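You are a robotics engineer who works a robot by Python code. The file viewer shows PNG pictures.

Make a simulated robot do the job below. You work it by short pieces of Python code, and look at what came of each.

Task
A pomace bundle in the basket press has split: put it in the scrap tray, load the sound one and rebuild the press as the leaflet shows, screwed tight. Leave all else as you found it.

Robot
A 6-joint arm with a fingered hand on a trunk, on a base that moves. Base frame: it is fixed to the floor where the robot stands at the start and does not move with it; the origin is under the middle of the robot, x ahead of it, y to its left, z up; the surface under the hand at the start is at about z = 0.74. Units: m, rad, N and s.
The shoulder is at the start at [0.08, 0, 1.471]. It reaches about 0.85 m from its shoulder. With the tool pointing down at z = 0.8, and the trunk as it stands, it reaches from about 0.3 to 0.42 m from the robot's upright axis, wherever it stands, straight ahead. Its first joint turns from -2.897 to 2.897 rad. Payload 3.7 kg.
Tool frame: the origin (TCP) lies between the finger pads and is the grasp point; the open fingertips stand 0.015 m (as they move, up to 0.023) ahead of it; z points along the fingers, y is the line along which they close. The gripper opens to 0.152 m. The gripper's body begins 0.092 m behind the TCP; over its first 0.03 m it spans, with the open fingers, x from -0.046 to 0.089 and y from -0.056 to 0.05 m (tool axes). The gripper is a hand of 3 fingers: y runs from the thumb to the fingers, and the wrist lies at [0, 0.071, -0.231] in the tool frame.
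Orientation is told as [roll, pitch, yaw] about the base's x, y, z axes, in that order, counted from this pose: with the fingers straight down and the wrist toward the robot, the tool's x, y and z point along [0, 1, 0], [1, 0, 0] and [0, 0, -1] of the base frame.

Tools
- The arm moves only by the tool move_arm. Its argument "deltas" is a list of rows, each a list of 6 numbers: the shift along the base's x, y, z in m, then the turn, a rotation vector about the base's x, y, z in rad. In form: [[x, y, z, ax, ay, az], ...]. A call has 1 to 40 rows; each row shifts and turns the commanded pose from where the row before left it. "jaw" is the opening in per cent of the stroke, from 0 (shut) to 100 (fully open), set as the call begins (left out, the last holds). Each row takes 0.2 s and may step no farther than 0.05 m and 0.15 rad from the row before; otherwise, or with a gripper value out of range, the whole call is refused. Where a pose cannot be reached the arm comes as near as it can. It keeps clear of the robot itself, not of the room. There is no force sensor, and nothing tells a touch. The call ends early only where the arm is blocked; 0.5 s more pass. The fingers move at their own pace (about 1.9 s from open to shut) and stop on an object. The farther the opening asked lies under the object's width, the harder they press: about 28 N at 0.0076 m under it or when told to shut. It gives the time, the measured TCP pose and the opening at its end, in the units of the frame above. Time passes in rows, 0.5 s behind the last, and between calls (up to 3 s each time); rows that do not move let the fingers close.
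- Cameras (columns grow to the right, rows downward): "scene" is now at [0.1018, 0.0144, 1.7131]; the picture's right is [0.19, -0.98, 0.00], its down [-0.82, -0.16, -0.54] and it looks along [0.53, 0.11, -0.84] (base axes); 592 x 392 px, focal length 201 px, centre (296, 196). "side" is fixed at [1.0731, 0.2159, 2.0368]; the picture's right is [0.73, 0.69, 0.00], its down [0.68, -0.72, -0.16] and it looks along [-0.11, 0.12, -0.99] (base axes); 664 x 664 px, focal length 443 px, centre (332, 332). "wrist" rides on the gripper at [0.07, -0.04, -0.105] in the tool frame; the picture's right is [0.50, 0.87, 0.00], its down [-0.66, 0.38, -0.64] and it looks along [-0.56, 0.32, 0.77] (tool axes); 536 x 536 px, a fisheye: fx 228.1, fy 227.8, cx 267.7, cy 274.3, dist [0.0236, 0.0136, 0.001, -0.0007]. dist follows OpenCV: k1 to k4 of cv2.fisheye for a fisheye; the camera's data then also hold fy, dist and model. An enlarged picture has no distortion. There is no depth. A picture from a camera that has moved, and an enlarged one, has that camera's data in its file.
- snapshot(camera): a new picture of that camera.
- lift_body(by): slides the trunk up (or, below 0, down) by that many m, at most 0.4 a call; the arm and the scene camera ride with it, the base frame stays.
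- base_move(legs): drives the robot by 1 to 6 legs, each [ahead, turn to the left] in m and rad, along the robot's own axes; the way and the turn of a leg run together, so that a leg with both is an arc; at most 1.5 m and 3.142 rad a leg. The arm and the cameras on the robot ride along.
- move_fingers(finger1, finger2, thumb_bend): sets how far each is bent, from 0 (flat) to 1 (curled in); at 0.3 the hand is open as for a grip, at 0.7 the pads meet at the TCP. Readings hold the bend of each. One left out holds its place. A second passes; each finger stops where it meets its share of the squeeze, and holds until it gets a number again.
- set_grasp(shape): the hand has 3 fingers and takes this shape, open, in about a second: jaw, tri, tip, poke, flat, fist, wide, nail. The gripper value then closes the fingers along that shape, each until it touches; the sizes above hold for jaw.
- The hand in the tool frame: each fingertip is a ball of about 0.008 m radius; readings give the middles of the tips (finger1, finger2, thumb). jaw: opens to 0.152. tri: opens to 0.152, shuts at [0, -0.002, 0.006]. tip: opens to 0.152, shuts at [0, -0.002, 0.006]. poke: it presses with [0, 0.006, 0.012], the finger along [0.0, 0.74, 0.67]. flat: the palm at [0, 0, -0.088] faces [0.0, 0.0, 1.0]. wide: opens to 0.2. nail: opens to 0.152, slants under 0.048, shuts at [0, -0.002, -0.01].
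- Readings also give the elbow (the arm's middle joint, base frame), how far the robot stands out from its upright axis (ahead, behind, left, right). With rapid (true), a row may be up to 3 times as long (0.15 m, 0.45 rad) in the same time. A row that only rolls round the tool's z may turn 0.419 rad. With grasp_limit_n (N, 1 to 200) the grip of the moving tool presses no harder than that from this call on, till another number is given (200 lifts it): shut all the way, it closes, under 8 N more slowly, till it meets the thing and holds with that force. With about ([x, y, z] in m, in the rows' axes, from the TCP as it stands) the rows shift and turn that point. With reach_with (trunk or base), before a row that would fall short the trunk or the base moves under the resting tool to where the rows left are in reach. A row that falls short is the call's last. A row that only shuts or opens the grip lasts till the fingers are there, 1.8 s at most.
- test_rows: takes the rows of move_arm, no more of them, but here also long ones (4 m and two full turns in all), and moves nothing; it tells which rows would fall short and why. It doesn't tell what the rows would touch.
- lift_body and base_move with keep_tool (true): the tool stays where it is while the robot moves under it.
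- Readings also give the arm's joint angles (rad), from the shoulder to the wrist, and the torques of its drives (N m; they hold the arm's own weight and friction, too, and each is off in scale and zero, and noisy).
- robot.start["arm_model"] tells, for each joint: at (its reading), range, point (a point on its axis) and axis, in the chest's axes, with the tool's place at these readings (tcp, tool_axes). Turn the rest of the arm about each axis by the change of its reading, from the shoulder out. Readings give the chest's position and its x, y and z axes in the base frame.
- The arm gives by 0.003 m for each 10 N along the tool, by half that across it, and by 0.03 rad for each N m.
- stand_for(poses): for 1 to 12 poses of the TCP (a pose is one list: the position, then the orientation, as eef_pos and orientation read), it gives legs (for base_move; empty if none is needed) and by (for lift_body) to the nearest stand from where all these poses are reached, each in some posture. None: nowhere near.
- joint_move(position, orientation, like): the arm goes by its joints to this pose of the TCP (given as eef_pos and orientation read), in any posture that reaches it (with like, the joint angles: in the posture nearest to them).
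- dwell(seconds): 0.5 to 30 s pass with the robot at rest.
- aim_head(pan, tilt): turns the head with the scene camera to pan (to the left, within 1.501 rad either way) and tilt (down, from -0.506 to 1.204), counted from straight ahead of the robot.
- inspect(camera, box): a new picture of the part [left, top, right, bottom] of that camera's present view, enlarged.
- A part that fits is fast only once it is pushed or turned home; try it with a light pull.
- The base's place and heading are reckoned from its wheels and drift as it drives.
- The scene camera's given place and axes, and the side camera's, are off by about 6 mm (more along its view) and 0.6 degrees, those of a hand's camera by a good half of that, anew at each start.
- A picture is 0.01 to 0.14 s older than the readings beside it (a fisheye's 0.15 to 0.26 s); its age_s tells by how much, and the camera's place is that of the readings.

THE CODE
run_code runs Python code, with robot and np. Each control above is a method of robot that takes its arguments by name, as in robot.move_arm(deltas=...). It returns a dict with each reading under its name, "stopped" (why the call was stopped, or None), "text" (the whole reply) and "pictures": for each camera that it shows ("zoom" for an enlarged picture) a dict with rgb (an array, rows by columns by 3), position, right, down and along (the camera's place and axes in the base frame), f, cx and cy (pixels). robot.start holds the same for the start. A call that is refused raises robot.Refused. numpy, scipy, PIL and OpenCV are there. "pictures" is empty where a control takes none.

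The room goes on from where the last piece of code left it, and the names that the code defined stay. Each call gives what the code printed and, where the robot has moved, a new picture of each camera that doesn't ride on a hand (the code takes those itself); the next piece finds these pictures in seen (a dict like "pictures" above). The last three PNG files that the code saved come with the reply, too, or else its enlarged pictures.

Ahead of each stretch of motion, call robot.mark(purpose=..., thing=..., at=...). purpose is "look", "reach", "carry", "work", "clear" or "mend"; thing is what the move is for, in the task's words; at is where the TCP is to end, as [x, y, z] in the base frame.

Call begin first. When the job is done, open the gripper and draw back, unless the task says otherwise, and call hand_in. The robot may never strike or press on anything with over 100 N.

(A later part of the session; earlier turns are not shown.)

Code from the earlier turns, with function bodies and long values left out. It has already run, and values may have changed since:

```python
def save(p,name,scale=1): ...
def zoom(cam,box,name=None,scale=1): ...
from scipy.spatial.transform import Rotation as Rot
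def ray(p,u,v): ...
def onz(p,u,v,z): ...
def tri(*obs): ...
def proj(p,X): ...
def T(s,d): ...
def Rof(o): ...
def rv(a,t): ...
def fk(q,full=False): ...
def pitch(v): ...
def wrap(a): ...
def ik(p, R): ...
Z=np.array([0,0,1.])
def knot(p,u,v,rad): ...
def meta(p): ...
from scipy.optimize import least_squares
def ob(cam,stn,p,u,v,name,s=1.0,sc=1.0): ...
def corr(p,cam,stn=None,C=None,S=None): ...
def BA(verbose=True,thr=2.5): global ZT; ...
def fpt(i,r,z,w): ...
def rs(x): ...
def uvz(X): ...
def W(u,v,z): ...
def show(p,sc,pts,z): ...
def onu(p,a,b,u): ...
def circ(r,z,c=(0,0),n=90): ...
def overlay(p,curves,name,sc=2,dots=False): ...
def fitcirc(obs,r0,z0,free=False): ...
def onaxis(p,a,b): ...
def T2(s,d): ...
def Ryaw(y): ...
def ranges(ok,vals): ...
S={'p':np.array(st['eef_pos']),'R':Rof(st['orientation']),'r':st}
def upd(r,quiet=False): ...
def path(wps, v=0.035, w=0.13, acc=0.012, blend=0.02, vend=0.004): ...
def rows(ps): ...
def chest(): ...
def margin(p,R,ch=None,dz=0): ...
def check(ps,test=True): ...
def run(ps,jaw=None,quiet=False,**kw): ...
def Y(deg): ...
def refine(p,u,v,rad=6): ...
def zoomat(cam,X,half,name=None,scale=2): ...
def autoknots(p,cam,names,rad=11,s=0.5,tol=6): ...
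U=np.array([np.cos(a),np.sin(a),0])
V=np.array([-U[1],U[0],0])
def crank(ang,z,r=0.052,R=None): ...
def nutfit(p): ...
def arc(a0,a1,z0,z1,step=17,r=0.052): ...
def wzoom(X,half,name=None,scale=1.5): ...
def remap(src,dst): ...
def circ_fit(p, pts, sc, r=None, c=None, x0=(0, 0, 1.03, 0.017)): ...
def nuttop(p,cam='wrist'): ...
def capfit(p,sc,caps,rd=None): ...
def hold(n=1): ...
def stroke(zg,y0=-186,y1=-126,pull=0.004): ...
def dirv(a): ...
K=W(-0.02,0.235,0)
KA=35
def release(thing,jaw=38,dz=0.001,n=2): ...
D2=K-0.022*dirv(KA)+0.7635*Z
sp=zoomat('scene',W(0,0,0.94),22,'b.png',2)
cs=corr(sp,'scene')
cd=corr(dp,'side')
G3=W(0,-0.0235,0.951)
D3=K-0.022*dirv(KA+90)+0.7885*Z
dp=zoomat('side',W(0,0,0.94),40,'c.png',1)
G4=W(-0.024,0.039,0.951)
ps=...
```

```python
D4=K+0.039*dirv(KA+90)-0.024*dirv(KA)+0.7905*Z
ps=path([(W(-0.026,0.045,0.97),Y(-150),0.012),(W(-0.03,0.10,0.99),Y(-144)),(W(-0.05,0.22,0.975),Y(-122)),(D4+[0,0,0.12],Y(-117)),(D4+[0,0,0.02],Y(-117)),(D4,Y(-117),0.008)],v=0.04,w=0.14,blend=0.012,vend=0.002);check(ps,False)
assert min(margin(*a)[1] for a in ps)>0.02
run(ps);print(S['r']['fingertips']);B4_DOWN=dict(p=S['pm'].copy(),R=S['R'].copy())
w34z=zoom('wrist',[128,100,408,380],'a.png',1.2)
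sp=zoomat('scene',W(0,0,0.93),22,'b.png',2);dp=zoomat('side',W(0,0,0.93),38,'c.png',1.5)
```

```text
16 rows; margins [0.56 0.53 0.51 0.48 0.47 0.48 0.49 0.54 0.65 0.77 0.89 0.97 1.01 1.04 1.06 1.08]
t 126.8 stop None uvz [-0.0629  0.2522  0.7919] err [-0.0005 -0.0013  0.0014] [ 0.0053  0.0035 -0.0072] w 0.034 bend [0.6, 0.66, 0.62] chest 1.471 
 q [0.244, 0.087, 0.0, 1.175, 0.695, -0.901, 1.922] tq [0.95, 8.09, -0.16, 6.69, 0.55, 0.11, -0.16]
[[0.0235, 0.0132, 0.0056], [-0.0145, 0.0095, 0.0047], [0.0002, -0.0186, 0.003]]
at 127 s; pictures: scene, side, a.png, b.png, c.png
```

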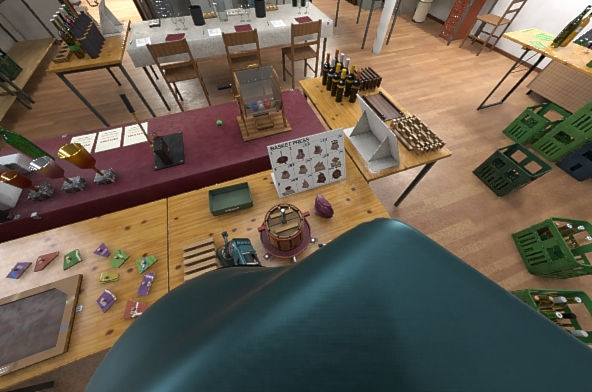

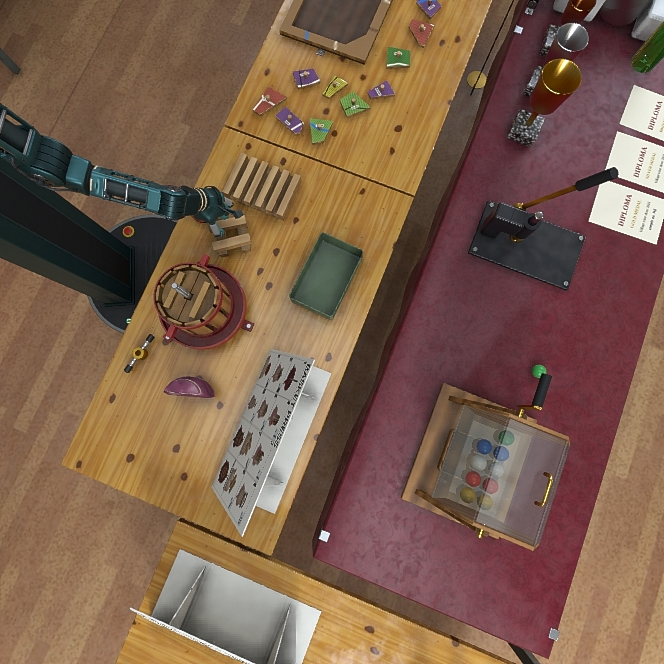

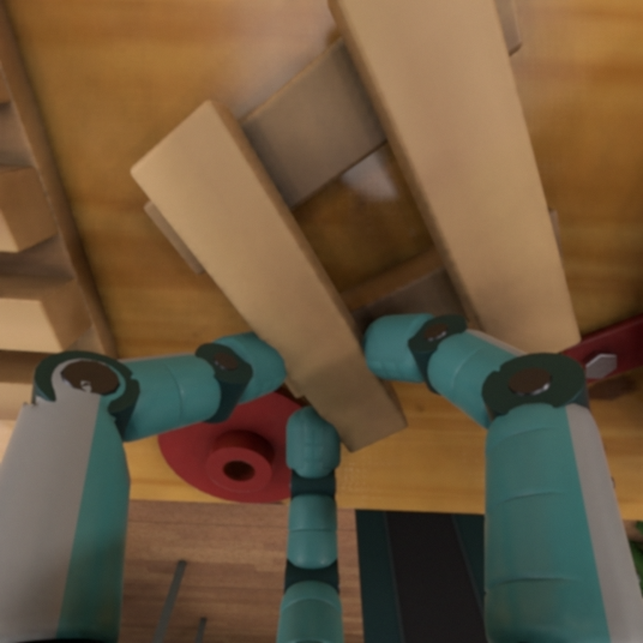

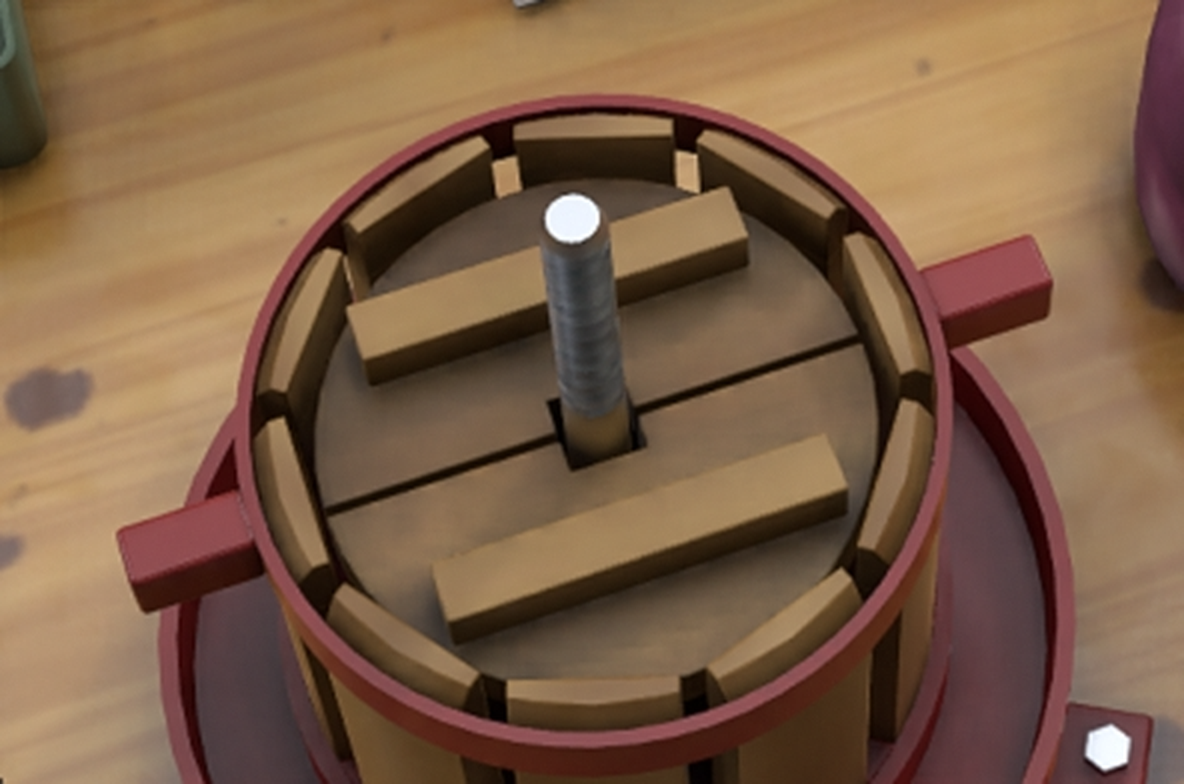

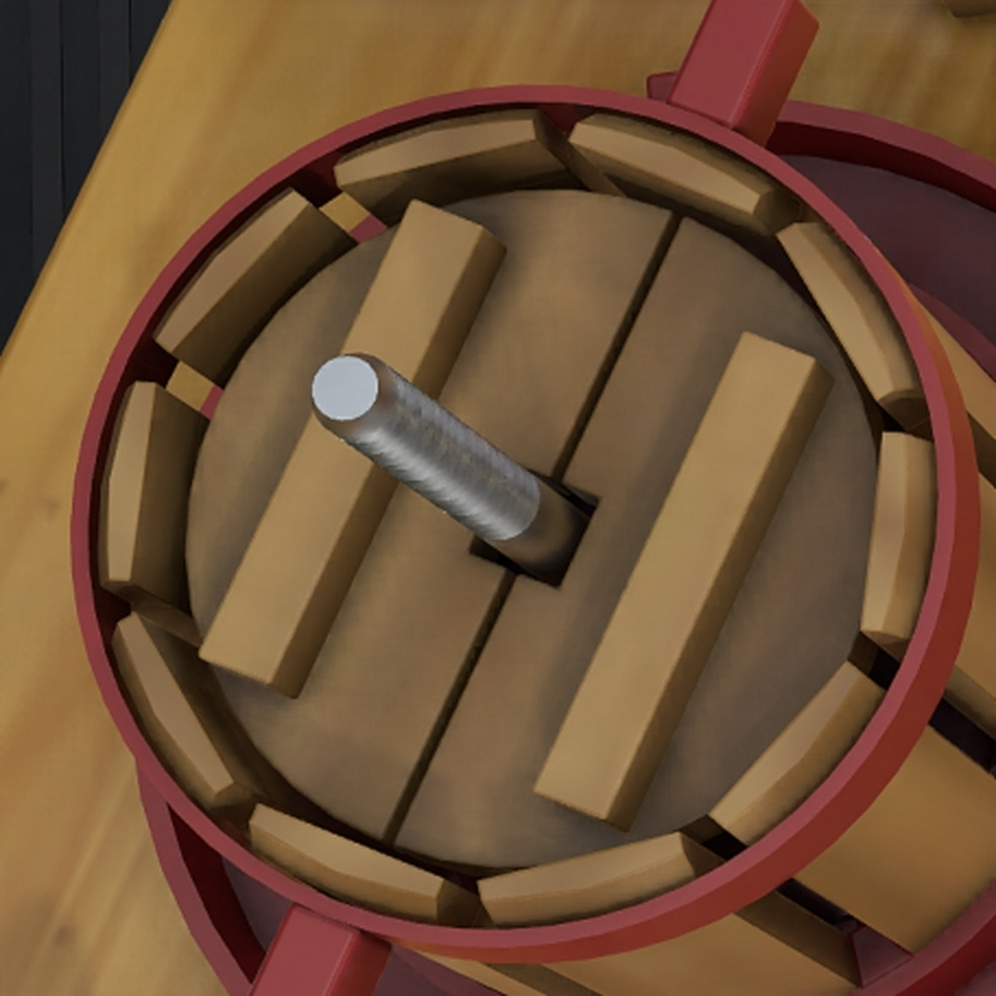

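```python
cs=corr(sp,'scene');cd=corr(dp,'side')
def T3(s,d): X,e=tri((cs,s[0]/2,s[1]/2),(cd,d[0]/1.5,d[1]/1.5));return uvz(X),e
for s,d in [((345,307),(815,357)),((363,360),(748,331)),((727,186),(608,820)),((748,236),(534,791)),((432,566),(484,226)),((449,623),(412,199)),((825,433),(273,685)),((847,487),(198,655)),((548,400),(600,497)),((570,470),(488,541)),((573,219),(345,388))]: print(T3(s,d))
print(T3((647,446),(470,549)))
release('lower block',jaw=36)
RH1=rv(V,np.radians(5))@Y(-180);G5=W(0.0305,0,0.9295)
robot.mark(purpose='reach',thing='half board',at=list(map(float,G5)))
ps=path([(D4+[0,0,0.15],Y(-122)),(W(-0.01,0.15,1.0),Y(-150)),(W(0.045,0.07,1.0),Y(-172)),(W(0.052,0.0,0.99),RH1),(W(0.033,0,0.965),RH1),(G5+[0,0,0.02],RH1,0.015)],v=0.04,w=0.14,blend=0.01);check(ps,False)
```

```text
(array([0.0442, 0.0503, 0.9289]), [0.0001, 0.0001])
(array([0.0292, 0.0502, 0.9278]), [0.0002, 0.0002])
(array([ 0.0447, -0.05  ,  0.928 ]), [0.0001, 0.0001])
(array([ 0.0291, -0.0501,  0.9287]), [0.0001, 0.0001])
(array([-0.0286,  0.0501,  0.9279]), [0.0004, 0.0004])
(array([-0.044 ,  0.0501,  0.9283]), [0.0001, 0.0001])
(array([-0.0279, -0.0499,  0.9278]), [0.0001, 0.0001])
(array([-0.0436, -0.0499,  0.929 ]), [0.0, 0.0])
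(array([0.0104, 0.0098, 0.9135]), [0.0005, 0.0005])
(array([-0.008 ,  0.0019,  0.9063]), [0.0077, 0.0077])
(array([ 0.0001, -0.    ,  1.019 ]), [0.0001, 0.0001])
(array([-0.0096, -0.0095,  0.9129]), [0.0004, 0.0004])
16 rows; margins [1.03 0.95 0.83 0.73 0.63 0.55 0.47 0.39 0.32 0.25 0.18 0.16 0.16 0.17 0.19 0.19]
at 128 s; pictures: scene, side
```

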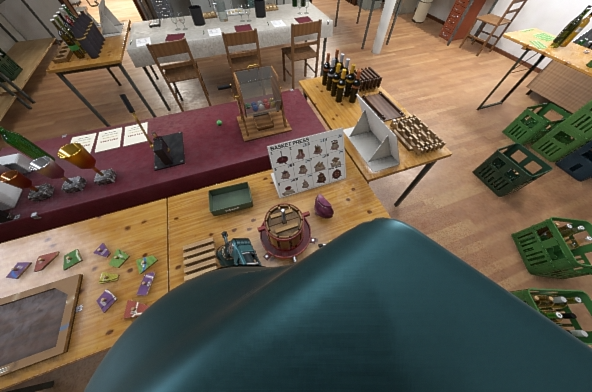

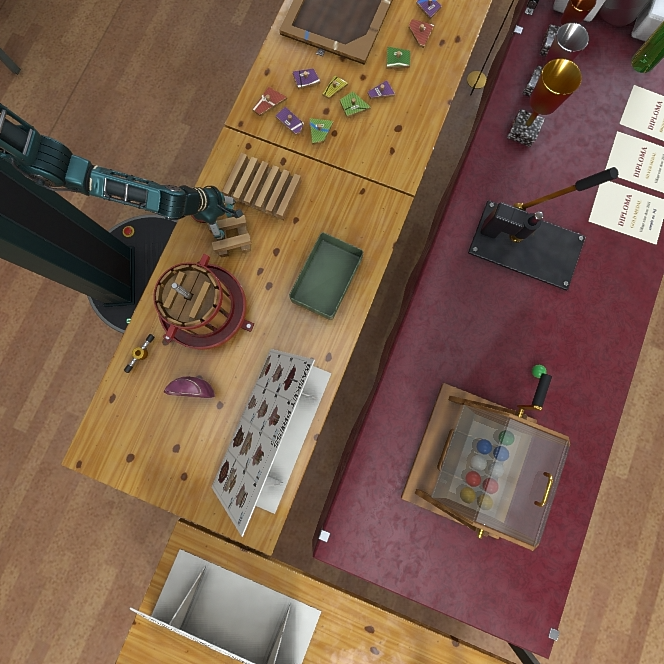

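```python
RT_=[0.008,0.016,0.024,0.0376,0.084]
FM={'f':dict(Ar=[.048,.052,.056,.062,.0705],Az=[-.045,-.046,-.048,-.051,-.055],Br=[.028,.034,.042,.053,.082],Bz=[-.013,-.014,-.015,-.016,-.022]),
    't':dict(Ar=[.048,.052,.056,.065,.0705],Az=[-.045,-.046,-.048,-.053,-.055],Br=[.022,.028,.035,.048,.082],Bz=[-.017,-.018,-.019,-.020,-.022])}
def hand_pts(rs):
    P=[];Rd=[];Lb=[]
    for i,r in enumerate(rs):
        m=FM['t' if i==2 else 'f'];g=lambda k:np.interp(r,RT_,m[k])
        ch=[(0.038,-0.097,.013),(g('Ar'),g('Az'),.013),(g('Br'),g('Bz'),.011),(0.6*r+0.4*g('Br'),0.6*0.006+0.4*g('Bz'),.011),(r,0.006,.008)]
        for k,(a,b) in enumerate(zip(ch[:-1],ch[1:])):
            for t in np.linspace(0,1,[8,6,3,4][k]):
                x=np.array(a)+t*(np.array(b)-np.array(a));P.append(fpt(i,x[0],x[1],0));Rd.append(x[2]);Lb.append(i)
    for rr,n in ((0,1),(0.018,8),(0.036,18)):
        for a in np.arange(n)*2*np.pi/n:
            for zz in (-0.103,-0.125): P.append([rr*np.cos(a),rr*np.sin(a),zz]);Rd.append(0.014);Lb.append(3)
    for t in np.linspace(0.55,1.05,5): P.append([0.07*t,-0.04*t,-0.116]);Rd.append(0.015);Lb.append(4)
    return np.array(P),np.array(Rd),np.array(Lb)
STA=np.radians(18+36*np.arange(10))
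def sd_press(X):
    q=np.atleast_2d(uvz(X));r=np.hypot(q[:,0],q[:,1]);z=q[:,2]
    def box(*d): d=np.stack(d,-1);return np.linalg.norm(np.maximum(d,0),axis=-1)+np.minimum(d.max(-1),0)
    sp_=box(r-0.008,z-1.019)
    a=q[:,0:1]*np.cos(STA)+q[:,1:2]*np.sin(STA);b=-q[:,0:1]*np.sin(STA)+q[:,1:2]*np.cos(STA)
    stv=box(np.abs(a-0.0765)-0.005,np.abs(b)-0.020,(z-0.930)[:,None]+0*a).min(1)
    hoop=np.minimum(box(np.abs(r-0.0845)-0.0025,np.abs(z-0.915)-0.009),box(np.abs(q[:,0])-0.0075,np.abs(np.abs(q[:,1])-0.102)-0.017,np.abs(z-0.915)-0.009))
    return np.stack([sp_,stv,hoop],1)
def clear(p,R,rs):
    P,Rd,Lb=hand_pts(rs);return (sd_press(p+P@R.T)-Rd[:,None]).min(0)
def clearpath(ps,rs):
    pts=[(S['p'],S['R'])]+list(ps);c=[]
    for a,b in zip(pts[:-1],pts[1:]):
        for t in (0.33,0.66,1): c.append(clear(a[0]+t*(b[0]-a[0]),b[1],rs))
    print('clearance spindle,staves,hoop',np.min(c,0))
clearpath(ps,[0.027]*3);print(clear(G5,RH1,[0.027]*3))
run(ps,jaw=25);print(S['r']['fingertips'])
w35z=zoom('wrist',[148,140,388,380],'a.png',1.5)
dk=zoomat('side',K+0.76*Z,40,'c.png',1)
```

```text
clearance spindle,staves,hoop [0.0087 0.0123 0.022 ]
[0.0022 0.0009 0.0101]
t 131.3 stop None uvz [ 0.032  -0.0009  0.9493] err [ 0.0017 -0.0003 -0.0002] [ 0.0051  0.0007 -0.0041] w 0.0377 bend [0.6, 0.6, 0.6] chest 1.472 
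 q [0.784, 0.286, 0.0, 1.539, 0.197, -1.246, 2.812] tq [0.89, 11.45, -0.08, 7.13, 0.16, 0.32, -0.15]
[[0.0226, 0.0138, 0.0063], [-0.0234, 0.0135, 0.0054], [0.0, -0.0273, 0.0061]]
at 131 s; pictures: scene, side, a.png, c.png
```

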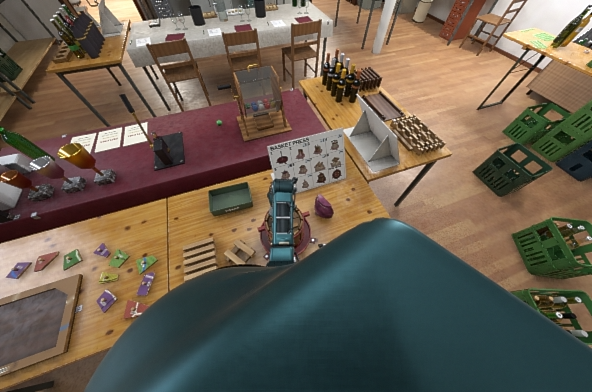

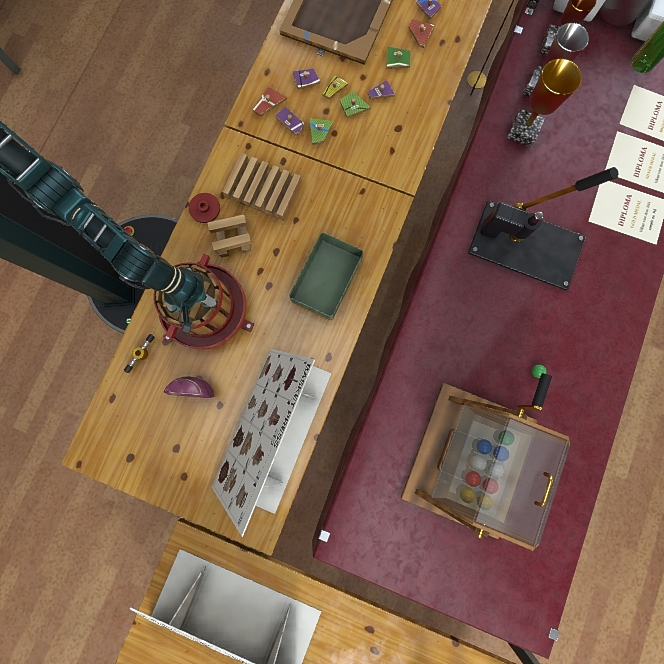

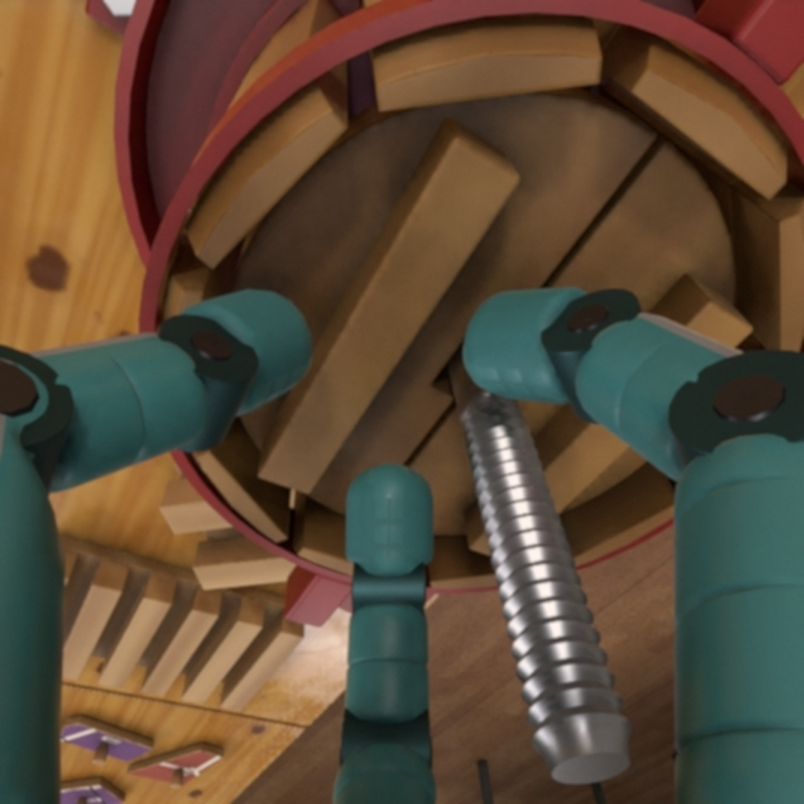

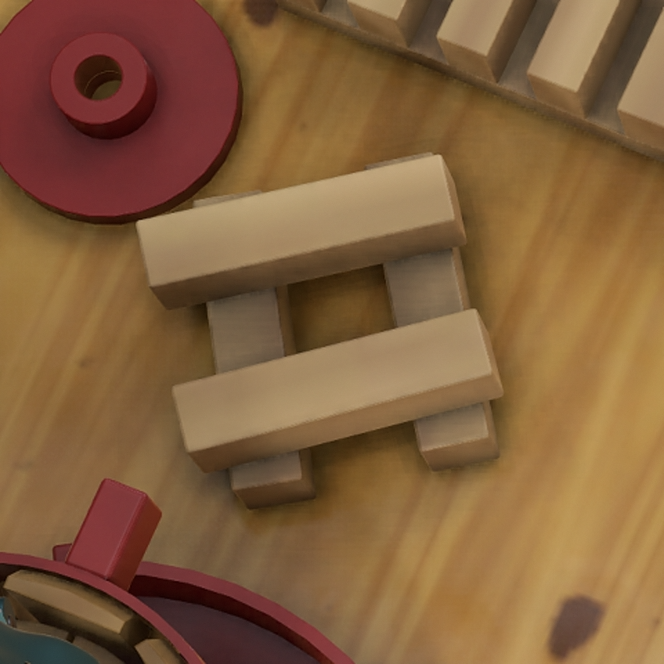

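```python
cw=corr(w35z,'wrist');show(cw,1.5,[(447,122),(521,178),(258,476),(306,493)],0.9283);show(cw,1.5,[(590,768)],1.019)
print(capfit(w35z,1.5,[(2,'B',(210,345)),(0,'B',(588,319)),(0,'A',(748,397))]))
G5=W(0.0295,0,0.929)
run(path([(G5,RH1)],v=0.008,vend=0.002));print(S['r']['fingertips'])
w36z=zoom('wrist',[148,140,388,380],'a.png',1.2)
robot.mark(purpose='carry',thing='half board',at=list(map(float,K+0.82*Z)))
run(hold(4),jaw=0,grasp_limit_n=14);print(S['r']['fingertips']);H1_AT=dict(p=S['pm'].copy(),R=S['Rm'].copy(),tips=S['r']['fingertips'])
w37z=zoom('wrist',[148,140,388,380],'b.png',1.2)
```

```text
(447, 122) [ 0.0466 -0.052   0.9283]
(521, 178) [ 0.0281 -0.0508  0.9283]
(258, 476) [0.0438 0.0498 0.9283]
(306, 493) [0.029  0.0501 0.9283]
(590, 768) [-0.0006 -0.0006  1.019 ]
[(2, 'B', 0.0381, -0.0212), (0, 'B', 0.0447, -0.0175), (0, 'A', 0.0566, -0.0499)]
t 132.4 stop None uvz [ 0.0297 -0.0008  0.9284] err [ 0.0005 -0.0007 -0.0006] [ 0.0044  0.0025 -0.0041] w 0.0377 bend [0.6, 0.6, 0.6] chest 1.4703 
 q [0.785, 0.278, 0.0, 1.471, 0.204, -1.171, 2.793] tq [0.65, 11.73, -0.39, 7.32, 0.09, 0.41, -0.09]
[[0.0226, 0.0138, 0.0063], [-0.0234, 0.0135, 0.0054], [0.0, -0.0273, 0.0061]]
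t 134.3 stop None uvz [ 0.0301 -0.0006  0.9287] err [ 0.0008 -0.0003 -0.0003] [ 0.0053 -0.0025 -0.003 ] w 0.0201 bend [0.71, 0.71, 0.63] chest 1.4703 
 q [0.784, 0.278, 0.0, 1.473, 0.204, -1.169, 2.793] tq [1.14, 11.06, 0.15, 7.0, 0.06, 0.25, -0.18]
[[0.0078, 0.0029, 0.0036], [-0.0081, 0.0056, 0.0018], [0.0003, -0.0229, 0.0072]]
at 134 s; pictures: scene, side, a.png, b.png
```

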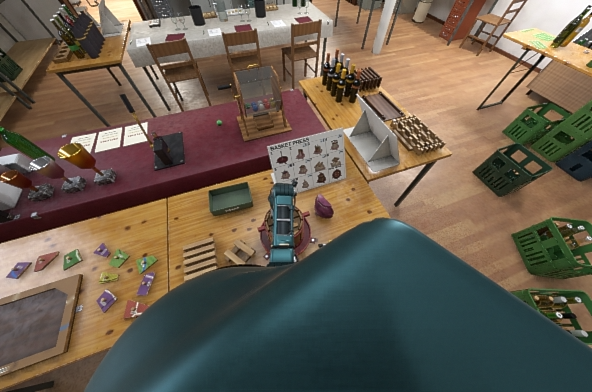

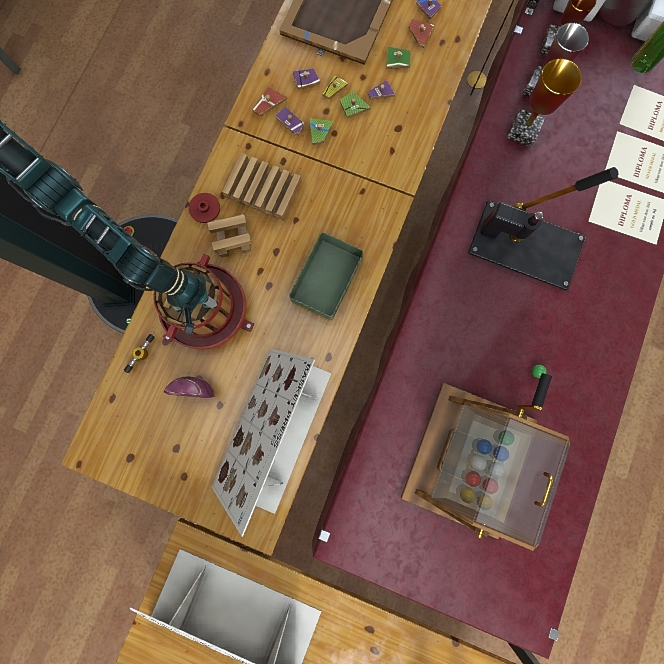

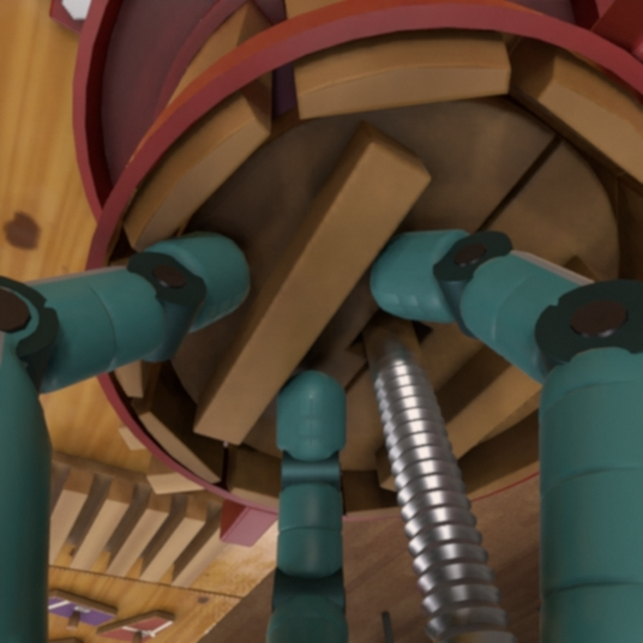

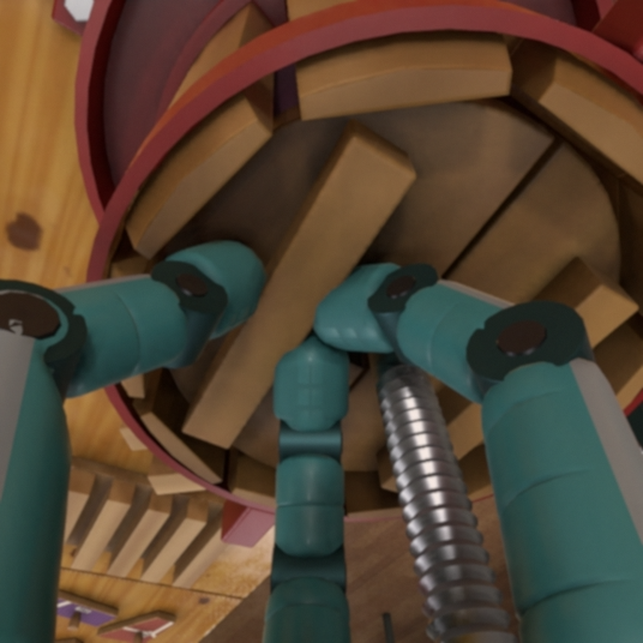

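```python
ps=path([(W(0.0285,0,0.940),RH1,0.005),(W(0.029,0,0.985),RH1,0.012),(W(0.055,0.004,0.995),RH1,0.015)],blend=0.006);clearpath(ps,[0.009,0.009,0.023])
run(ps);print(S['r']['fingertips'])
w38z=zoom('wrist',[128,100,408,380],'a.png',1.5);st38=S['r']
dp=zoomat('side',W(0.02,0,0.95),48,'c.png',1.5)
```

```text
clearance spindle,staves,hoop [0.0032 0.0053 0.0149]
t 136.6 stop None uvz [0.0544 0.0037 0.9942] err [-0.0004 -0.0005 -0.0008] [ 0.0019  0.0005 -0.0008] w 0.0201 bend [0.71, 0.7, 0.63] chest 1.4703 
 q [0.754, 0.374, 0.0, 1.574, 0.175, -1.363, 2.862] tq [0.61, 13.47, 0.15, 7.19, 0.08, 0.5, -0.15]
[[0.0079, 0.0036, 0.0037], [-0.0075, 0.0054, 0.0029], [0.0, -0.0213, 0.0063]]
at 137 s; pictures: scene, side, a.png, c.png
```

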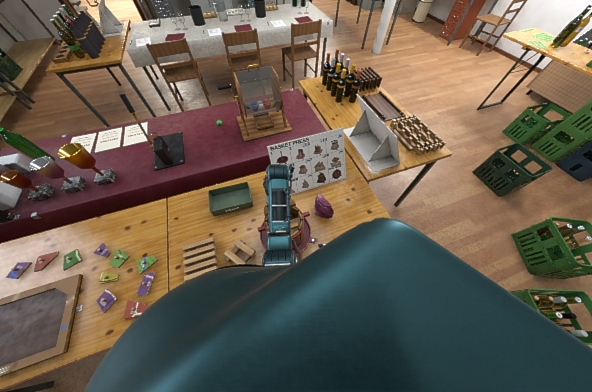

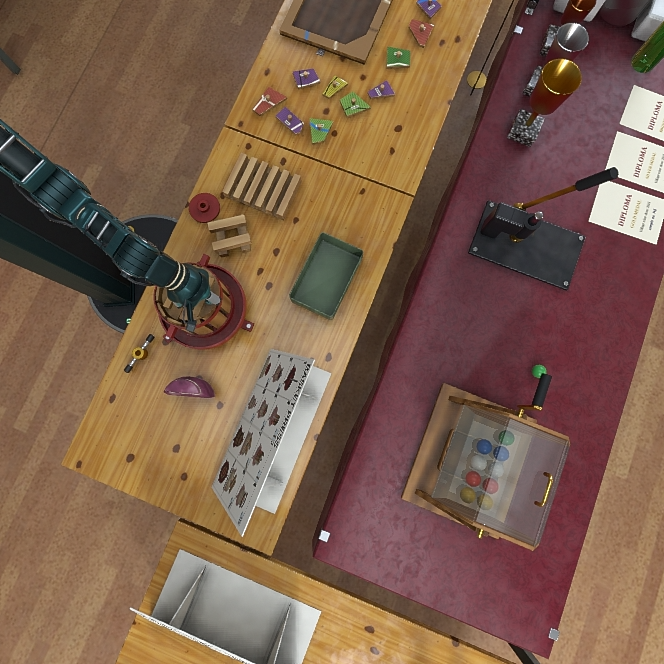

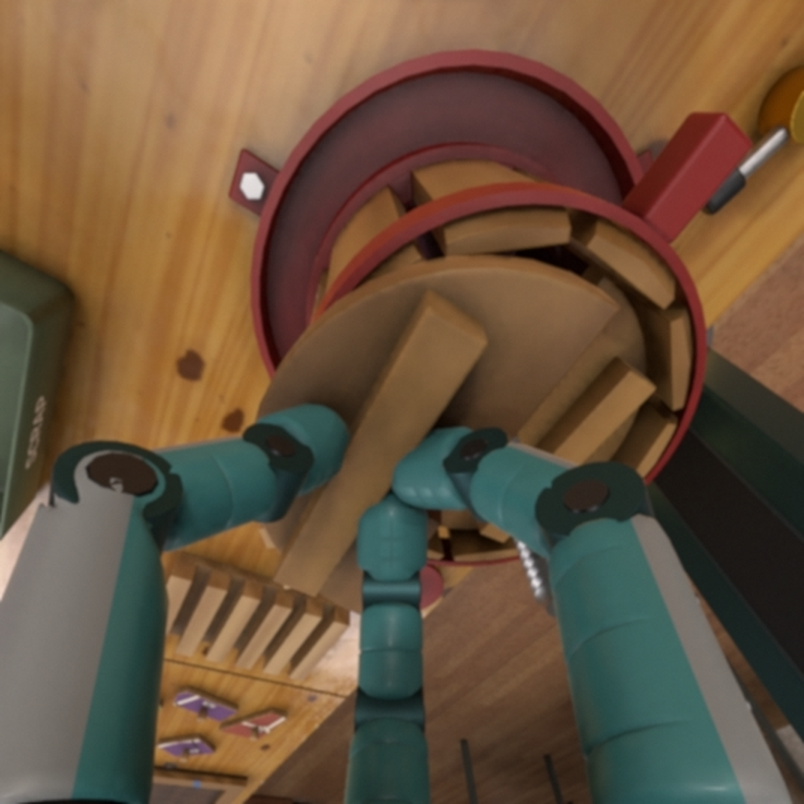

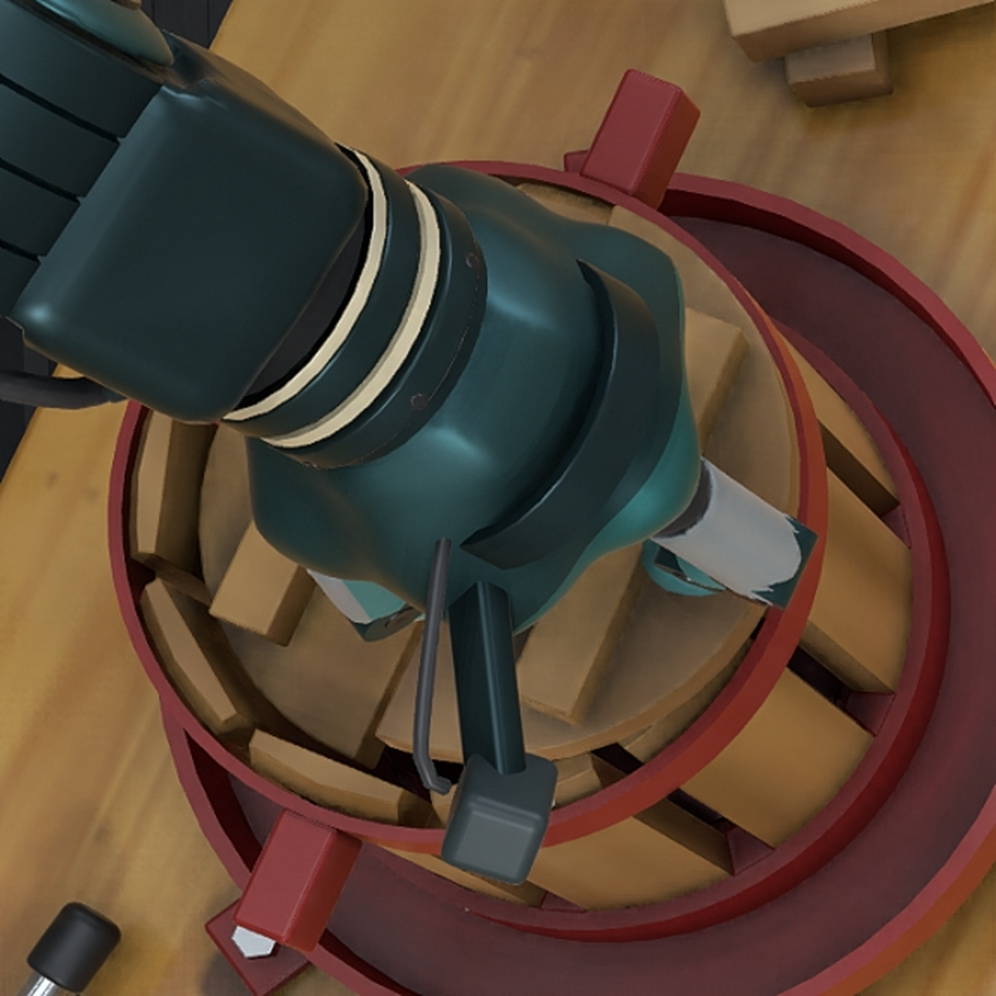

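```python
B3=np.stack([U,V,Z],1)
def rigid(obs,X0,R0_=None):
    # obs: (pic,scale,model point (object frame),pixel); returns origin and axes in the base frame
    R0_=B3 if R0_ is None else R0_
    def f(x):
        R=Rot.from_rotvec(x[3:]).as_matrix()@R0_
        return np.concatenate([(proj(p,x[:3]+R@np.array(m))[0]-np.array(uv)/sc)/p['f']*np.linalg.norm(x[:3]-p['position'])*1000 for p,sc,m,uv in obs])
    s=least_squares(f,np.r_[X0,0,0,0],x_scale=.01,loss='soft_l1');R=Rot.from_rotvec(s.x[3:]).as_matrix()@R0_
    print('origin',uvz(s.x[:3]),'euler uvz',Rot.from_matrix(B3.T@R).as_euler('xyz',degrees=True),'res mm',np.abs(s.fun).max().round(1))
    return s.x[:3],R
cw=corr(w38z,'wrist');cd=corr(dp,'side')
# board frame: origin on the press axis at the board's top face
o,Rb=rigid([(cw,1.5,(.0443,-.05,.0153),(429,291)),(cw,1.5,(.029,-.05,.0153),(487,339)),(cw,1.5,(.0443,.05,.0153),(272,580)),(cw,1.5,(.029,.05,.0153),(315,597)),(cw,1.5,(.001,-.069,0),(620,307)),
 (cd,1.5,(.001,-.069,0),(378,735)),(cd,1.5,(.001,.069,0),(612,205)),(cd,1.5,(.0443,.05,.0153),(737,326)),(cd,1.5,(.0443,-.05,.0153),(565,712))],W(0.025,0,0.98))
def inhand(o,R): return S['Rm'].T@(o-S['pm']),S['Rm'].T@R
def hand_for(g,o,R): Rh=R@g[1].T;return o-Rh@g[0],Rh
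g=inhand(o,Rb);GH1=g;print(g)
```

```text
origin [0.0281 0.0031 0.9846] euler uvz [1.261  6.2257 0.5561] res mm 3.9
(array([0.0006, 0.0254, 0.0118]), array([[-0.0102, -0.9998,  0.0189],
       [-0.9997,  0.0098, -0.0219],
       [ 0.0217, -0.0191, -0.9996]]))
at 137 s; pictures: none, as the robot has not moved
```

```python
ck=corr(dk,'side');KC=onz(ck,313,300,0.792)*[1,1,0];print(uvz(KC))
D5=KC-0.004*dirv(35)+0.8155*Z
ps=path([(W(0.058,0.08,0.995),rv(V,np.radians(3))@Y(-170)),(W(0.0,0.225,0.98),Y(-147)),(D5+[0,0,0.09],Y(-143)),(D5+[0,0,0.02],Y(-143)),(D5,Y(-143),0.007)],v=0.035,w=0.12,blend=0.015,vend=0.002);check(ps,False)
assert min(margin(*a)[1] for a in ps)>0.02
run(ps);print(S['r']['fingertips'])
w39z=zoom('wrist',[128,100,408,380],'a.png',1.2)
sp=zoomat('scene',W(0,0,0.92),22,'b.png',2);dp=zoomat('side',W(0,0,0.92),38,'c.png',1.5)
```

```text
[-0.0193  0.2335  0.    ]
17 rows; margins [0.14 0.15 0.15 0.17 0.19 0.2  0.22 0.23 0.26 0.32 0.37 0.42 0.46 0.48 0.49 0.51 0.52]
t 140.5 stop None uvz [-0.0209  0.2303  0.8203] err [ 0.0019 -0.0002  0.0048] [ 0.0123 -0.0028 -0.0024] w 0.0203 bend [0.71, 0.7, 0.63] chest 1.4703 
 q [0.26, 0.098, 0.0, 1.276, 0.424, -0.763, 2.477] tq [0.69, 5.9, -0.11, 4.45, 0.24, 0.12, -0.13]
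[[0.0079, 0.0036, 0.0037], [-0.0075, 0.0054, 0.0029], [0.0, -0.0213, 0.0063]]
at 140 s; pictures: scene, side, a.png, b.png, c.png
```

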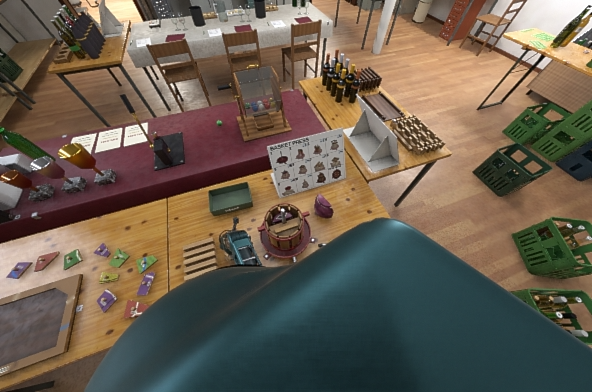

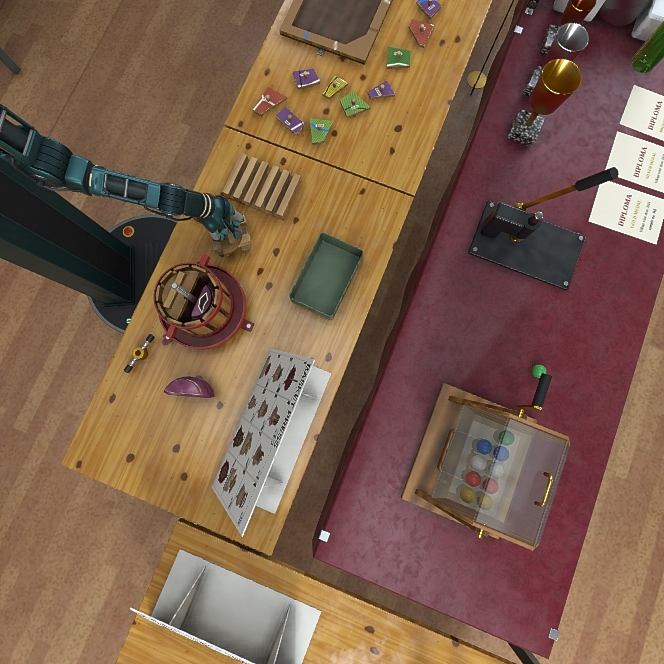

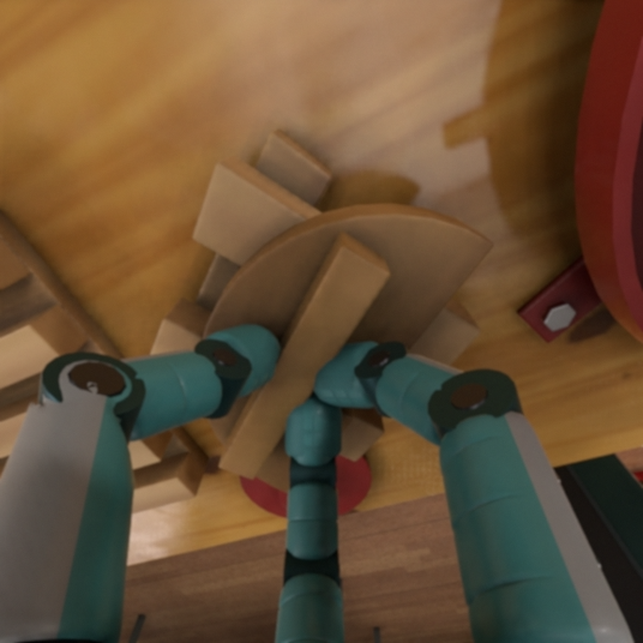

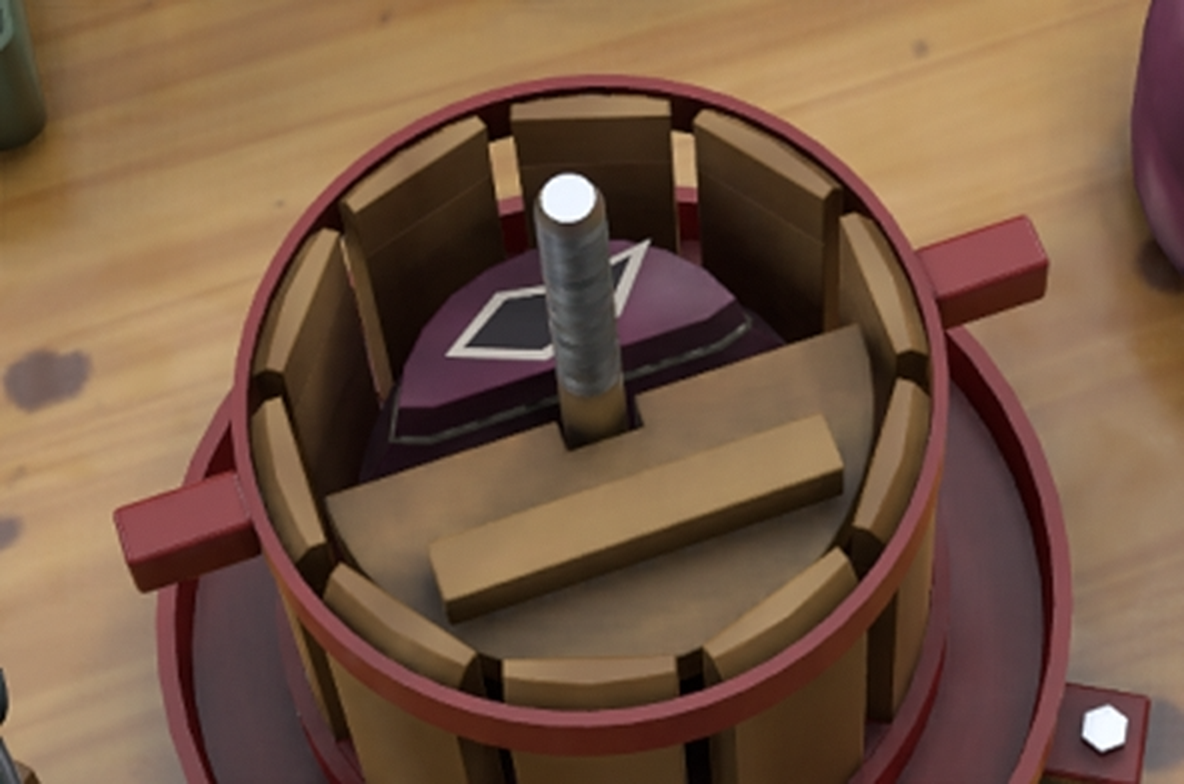

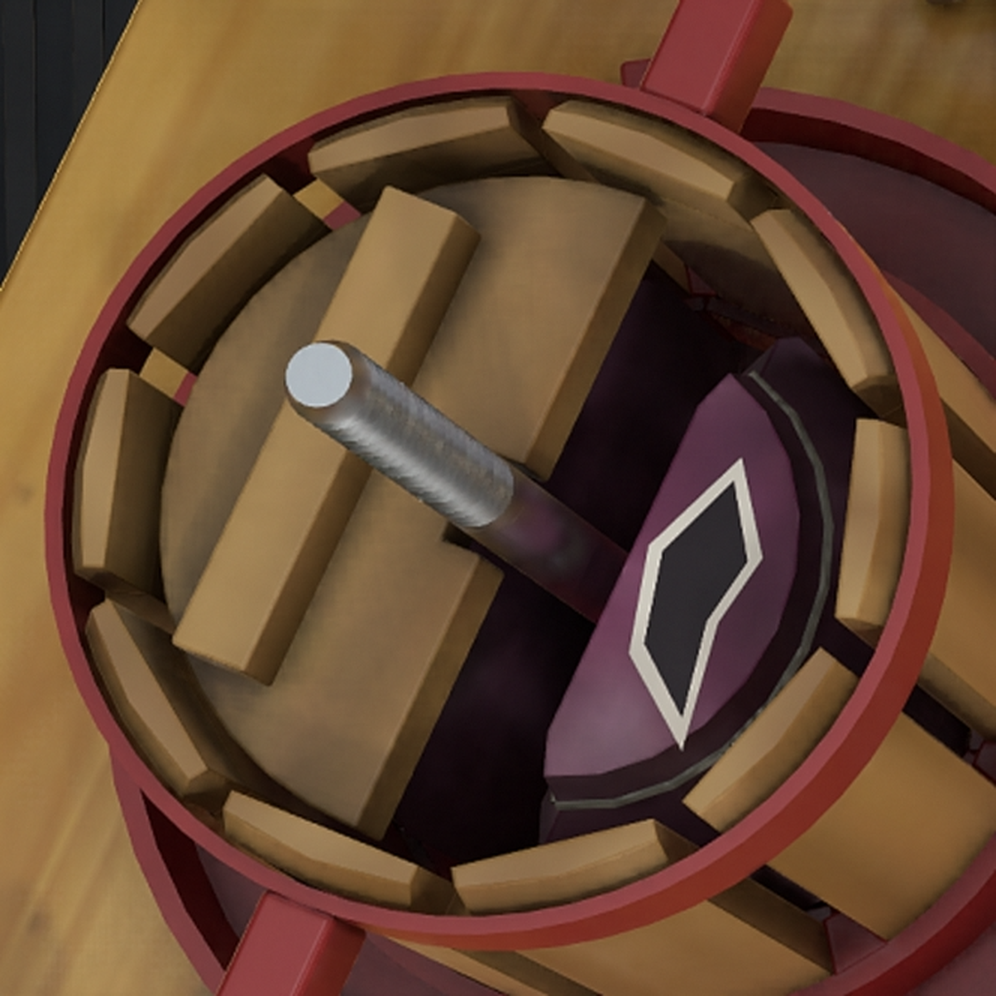

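```python
H1_DOWN=dict(p=S['pm'].copy(),R=S['R'].copy())
cs=corr(sp,'scene');cd=corr(dp,'side');SP_SPLIT=sp;DP_SPLIT=dp
for s,d in [((397,407),(733,374)),((738,297),(545,776)),((446,356),(741,458)),((651,238),(682,750)),((389,441),(749,371)),((752,319),(552,798)),((327,496),(645,197)),((857,324),(357,825))]: print(T3(s,d))
print('board bottom',uvz(onu(cd,385/1.5,838/1.5,-0.001)),uvz(onu(cd,665/1.5,218/1.5,-0.001)))
zb=0.8995
show(cd,1.5,[(733,374),(697,413),(546,745),(545,776),(610,770),(668,748),(720,715),(762,665),(790,600),(799,525),(794,470),(770,415)],zb)
print();show(cs,2,[(397,407),(418,408),(718,315),(738,297),(700,265),(650,245),(600,238),(515,255),(460,285),(425,325),(405,365)],zb)
print('stave');show(cd,1.5,[(858,419),(837,620),(818,648),(684,803),(656,819),(452,867),(752,220),(848,384),(543,127),(724,206)],0.930);show(cs,2,[(511,121),(670,117),(491,139),(353,222),(694,133),(826,205)],0.930)
release('half board',jaw=27,dz=0.0045)
```

```text
(array([0.0243, 0.0452, 0.8962]), [0.0, 0.0])
(array([ 0.0238, -0.0456,  0.8972]), [0.0005, 0.0005])
(array([0.0333, 0.0295, 0.897 ]), [0.0001, 0.0001])
(array([ 0.0474, -0.0302,  0.8976]), [0.0002, 0.0002])
(array([0.0222, 0.049 , 0.883 ]), [0.0002, 0.0002])
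(array([ 0.0225, -0.0486,  0.8851]), [0.0006, 0.0006])
(array([-0.0011,  0.0692,  0.9134]), [0.0005, 0.0005])
(array([-0.001 , -0.0691,  0.9123]), [0.0002, 0.0002])
board bottom [-0.001  -0.0686  0.8964] [-0.001   0.0694  0.8994]
(733, 374) [0.0255 0.0447 0.8995]
(697, 413) [0.0221 0.0345 0.8995]
(546, 745) [ 0.0223 -0.0394  0.8995]
(545, 776) [ 0.0248 -0.0453  0.8995]
(610, 770) [ 0.0364 -0.0393  0.8995]
(668, 748) [ 0.0454 -0.0308  0.8995]
(720, 715) [ 0.0523 -0.0208  0.8995]
(762, 665) [ 0.0559 -0.0082  0.8995]
(790, 600) [0.0556 0.0061 0.8995]
(799, 525) [0.0509 0.021  0.8995]
(794, 470) [0.0453 0.031  0.8995]
(770, 415) [0.036  0.0397 0.8995]

(397, 407) [0.0227 0.0453 0.8995]
(418, 408) [0.0206 0.0404 0.8995]
(718, 315) [ 0.0194 -0.0392  0.8995]
(738, 297) [ 0.0226 -0.0457  0.8995]
(700, 265) [ 0.0346 -0.0395  0.8995]
(650, 245) [ 0.0445 -0.0293  0.8995]
(600, 238) [ 0.0509 -0.0177  0.8995]
(515, 255) [0.0537 0.0045 0.8995]
(460, 285) [0.0502 0.0203 0.8995]
(425, 325) [0.0423 0.0321 0.8995]
(405, 365) [0.0332 0.0401 0.8995]
stave
(858, 419) [0.0637 0.0414 0.93  ]
(837, 620) [0.0765 0.0027 0.93  ]
(818, 648) [ 0.0753 -0.0038  0.93  ]
(684, 803) [ 0.0637 -0.0418  0.93  ]
(656, 819) [ 0.0599 -0.0468  0.93  ]
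(452, 867) [ 0.0269 -0.0703  0.93  ]
(752, 220) [0.0274 0.0706 0.93  ]
(848, 384) [0.0589 0.0471 0.93  ]
(543, 127) [-0.0192  0.0726  0.93  ]
(724, 206) [0.021  0.0712 0.93  ]
(511, 121) [ 0.0747 -0.0033  0.93  ]
(670, 117) [ 0.0619 -0.0417  0.93  ]
(491, 139) [0.0714 0.003  0.93  ]
(353, 222) [0.0604 0.0426 0.93  ]
(694, 133) [ 0.0554 -0.0459  0.93  ]
(826, 205) [ 0.0245 -0.0703  0.93  ]
at 141 s; pictures: scene, side
```

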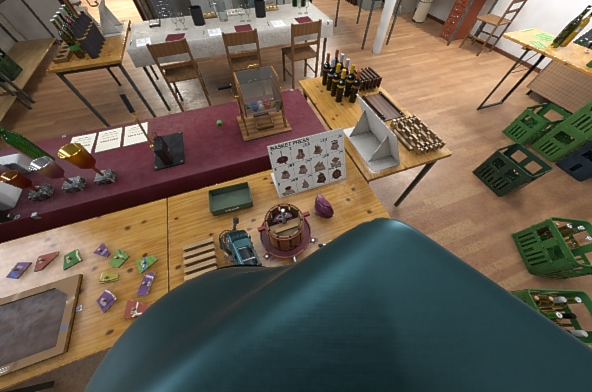

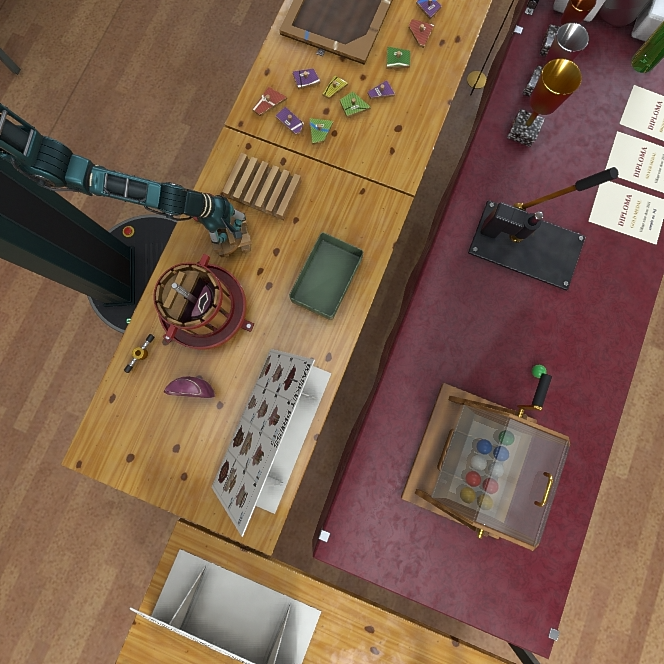

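```python
RB=rv(V,np.radians(5))@Y(-180)
HB=W(0.058,0,0.975)
robot.mark(purpose='reach',thing='split pomace bundle',at=list(map(float,W(0.056,0,0.905))))
ps=path([(D5+[0,0,0.05],Y(-143))],v=0.03,vend=0.02);run(ps,quiet=True)
ps=path([(W(0.01,0.22,0.99),Y(-150)),(W(0.075,0.11,1.02),Y(-168)),(W(0.085,0.01,1.01),RB),(HB,RB,0.02)],v=0.04,w=0.14,blend=0.015);check(ps,False);clearpath(ps,[0.084]*3);clearpath(ps,[0.04]*3)
```

```text
14 rows; margins [0.39 0.35 0.28 0.22 0.18 0.16 0.14 0.12 0.12 0.11 0.11 0.13 0.15 0.16]
clearance spindle,staves,hoop [0.026  0.0347 0.0133]
clearance spindle,staves,hoop [0.0342 0.0306 0.0348]
at 142 s; pictures: scene, side
```

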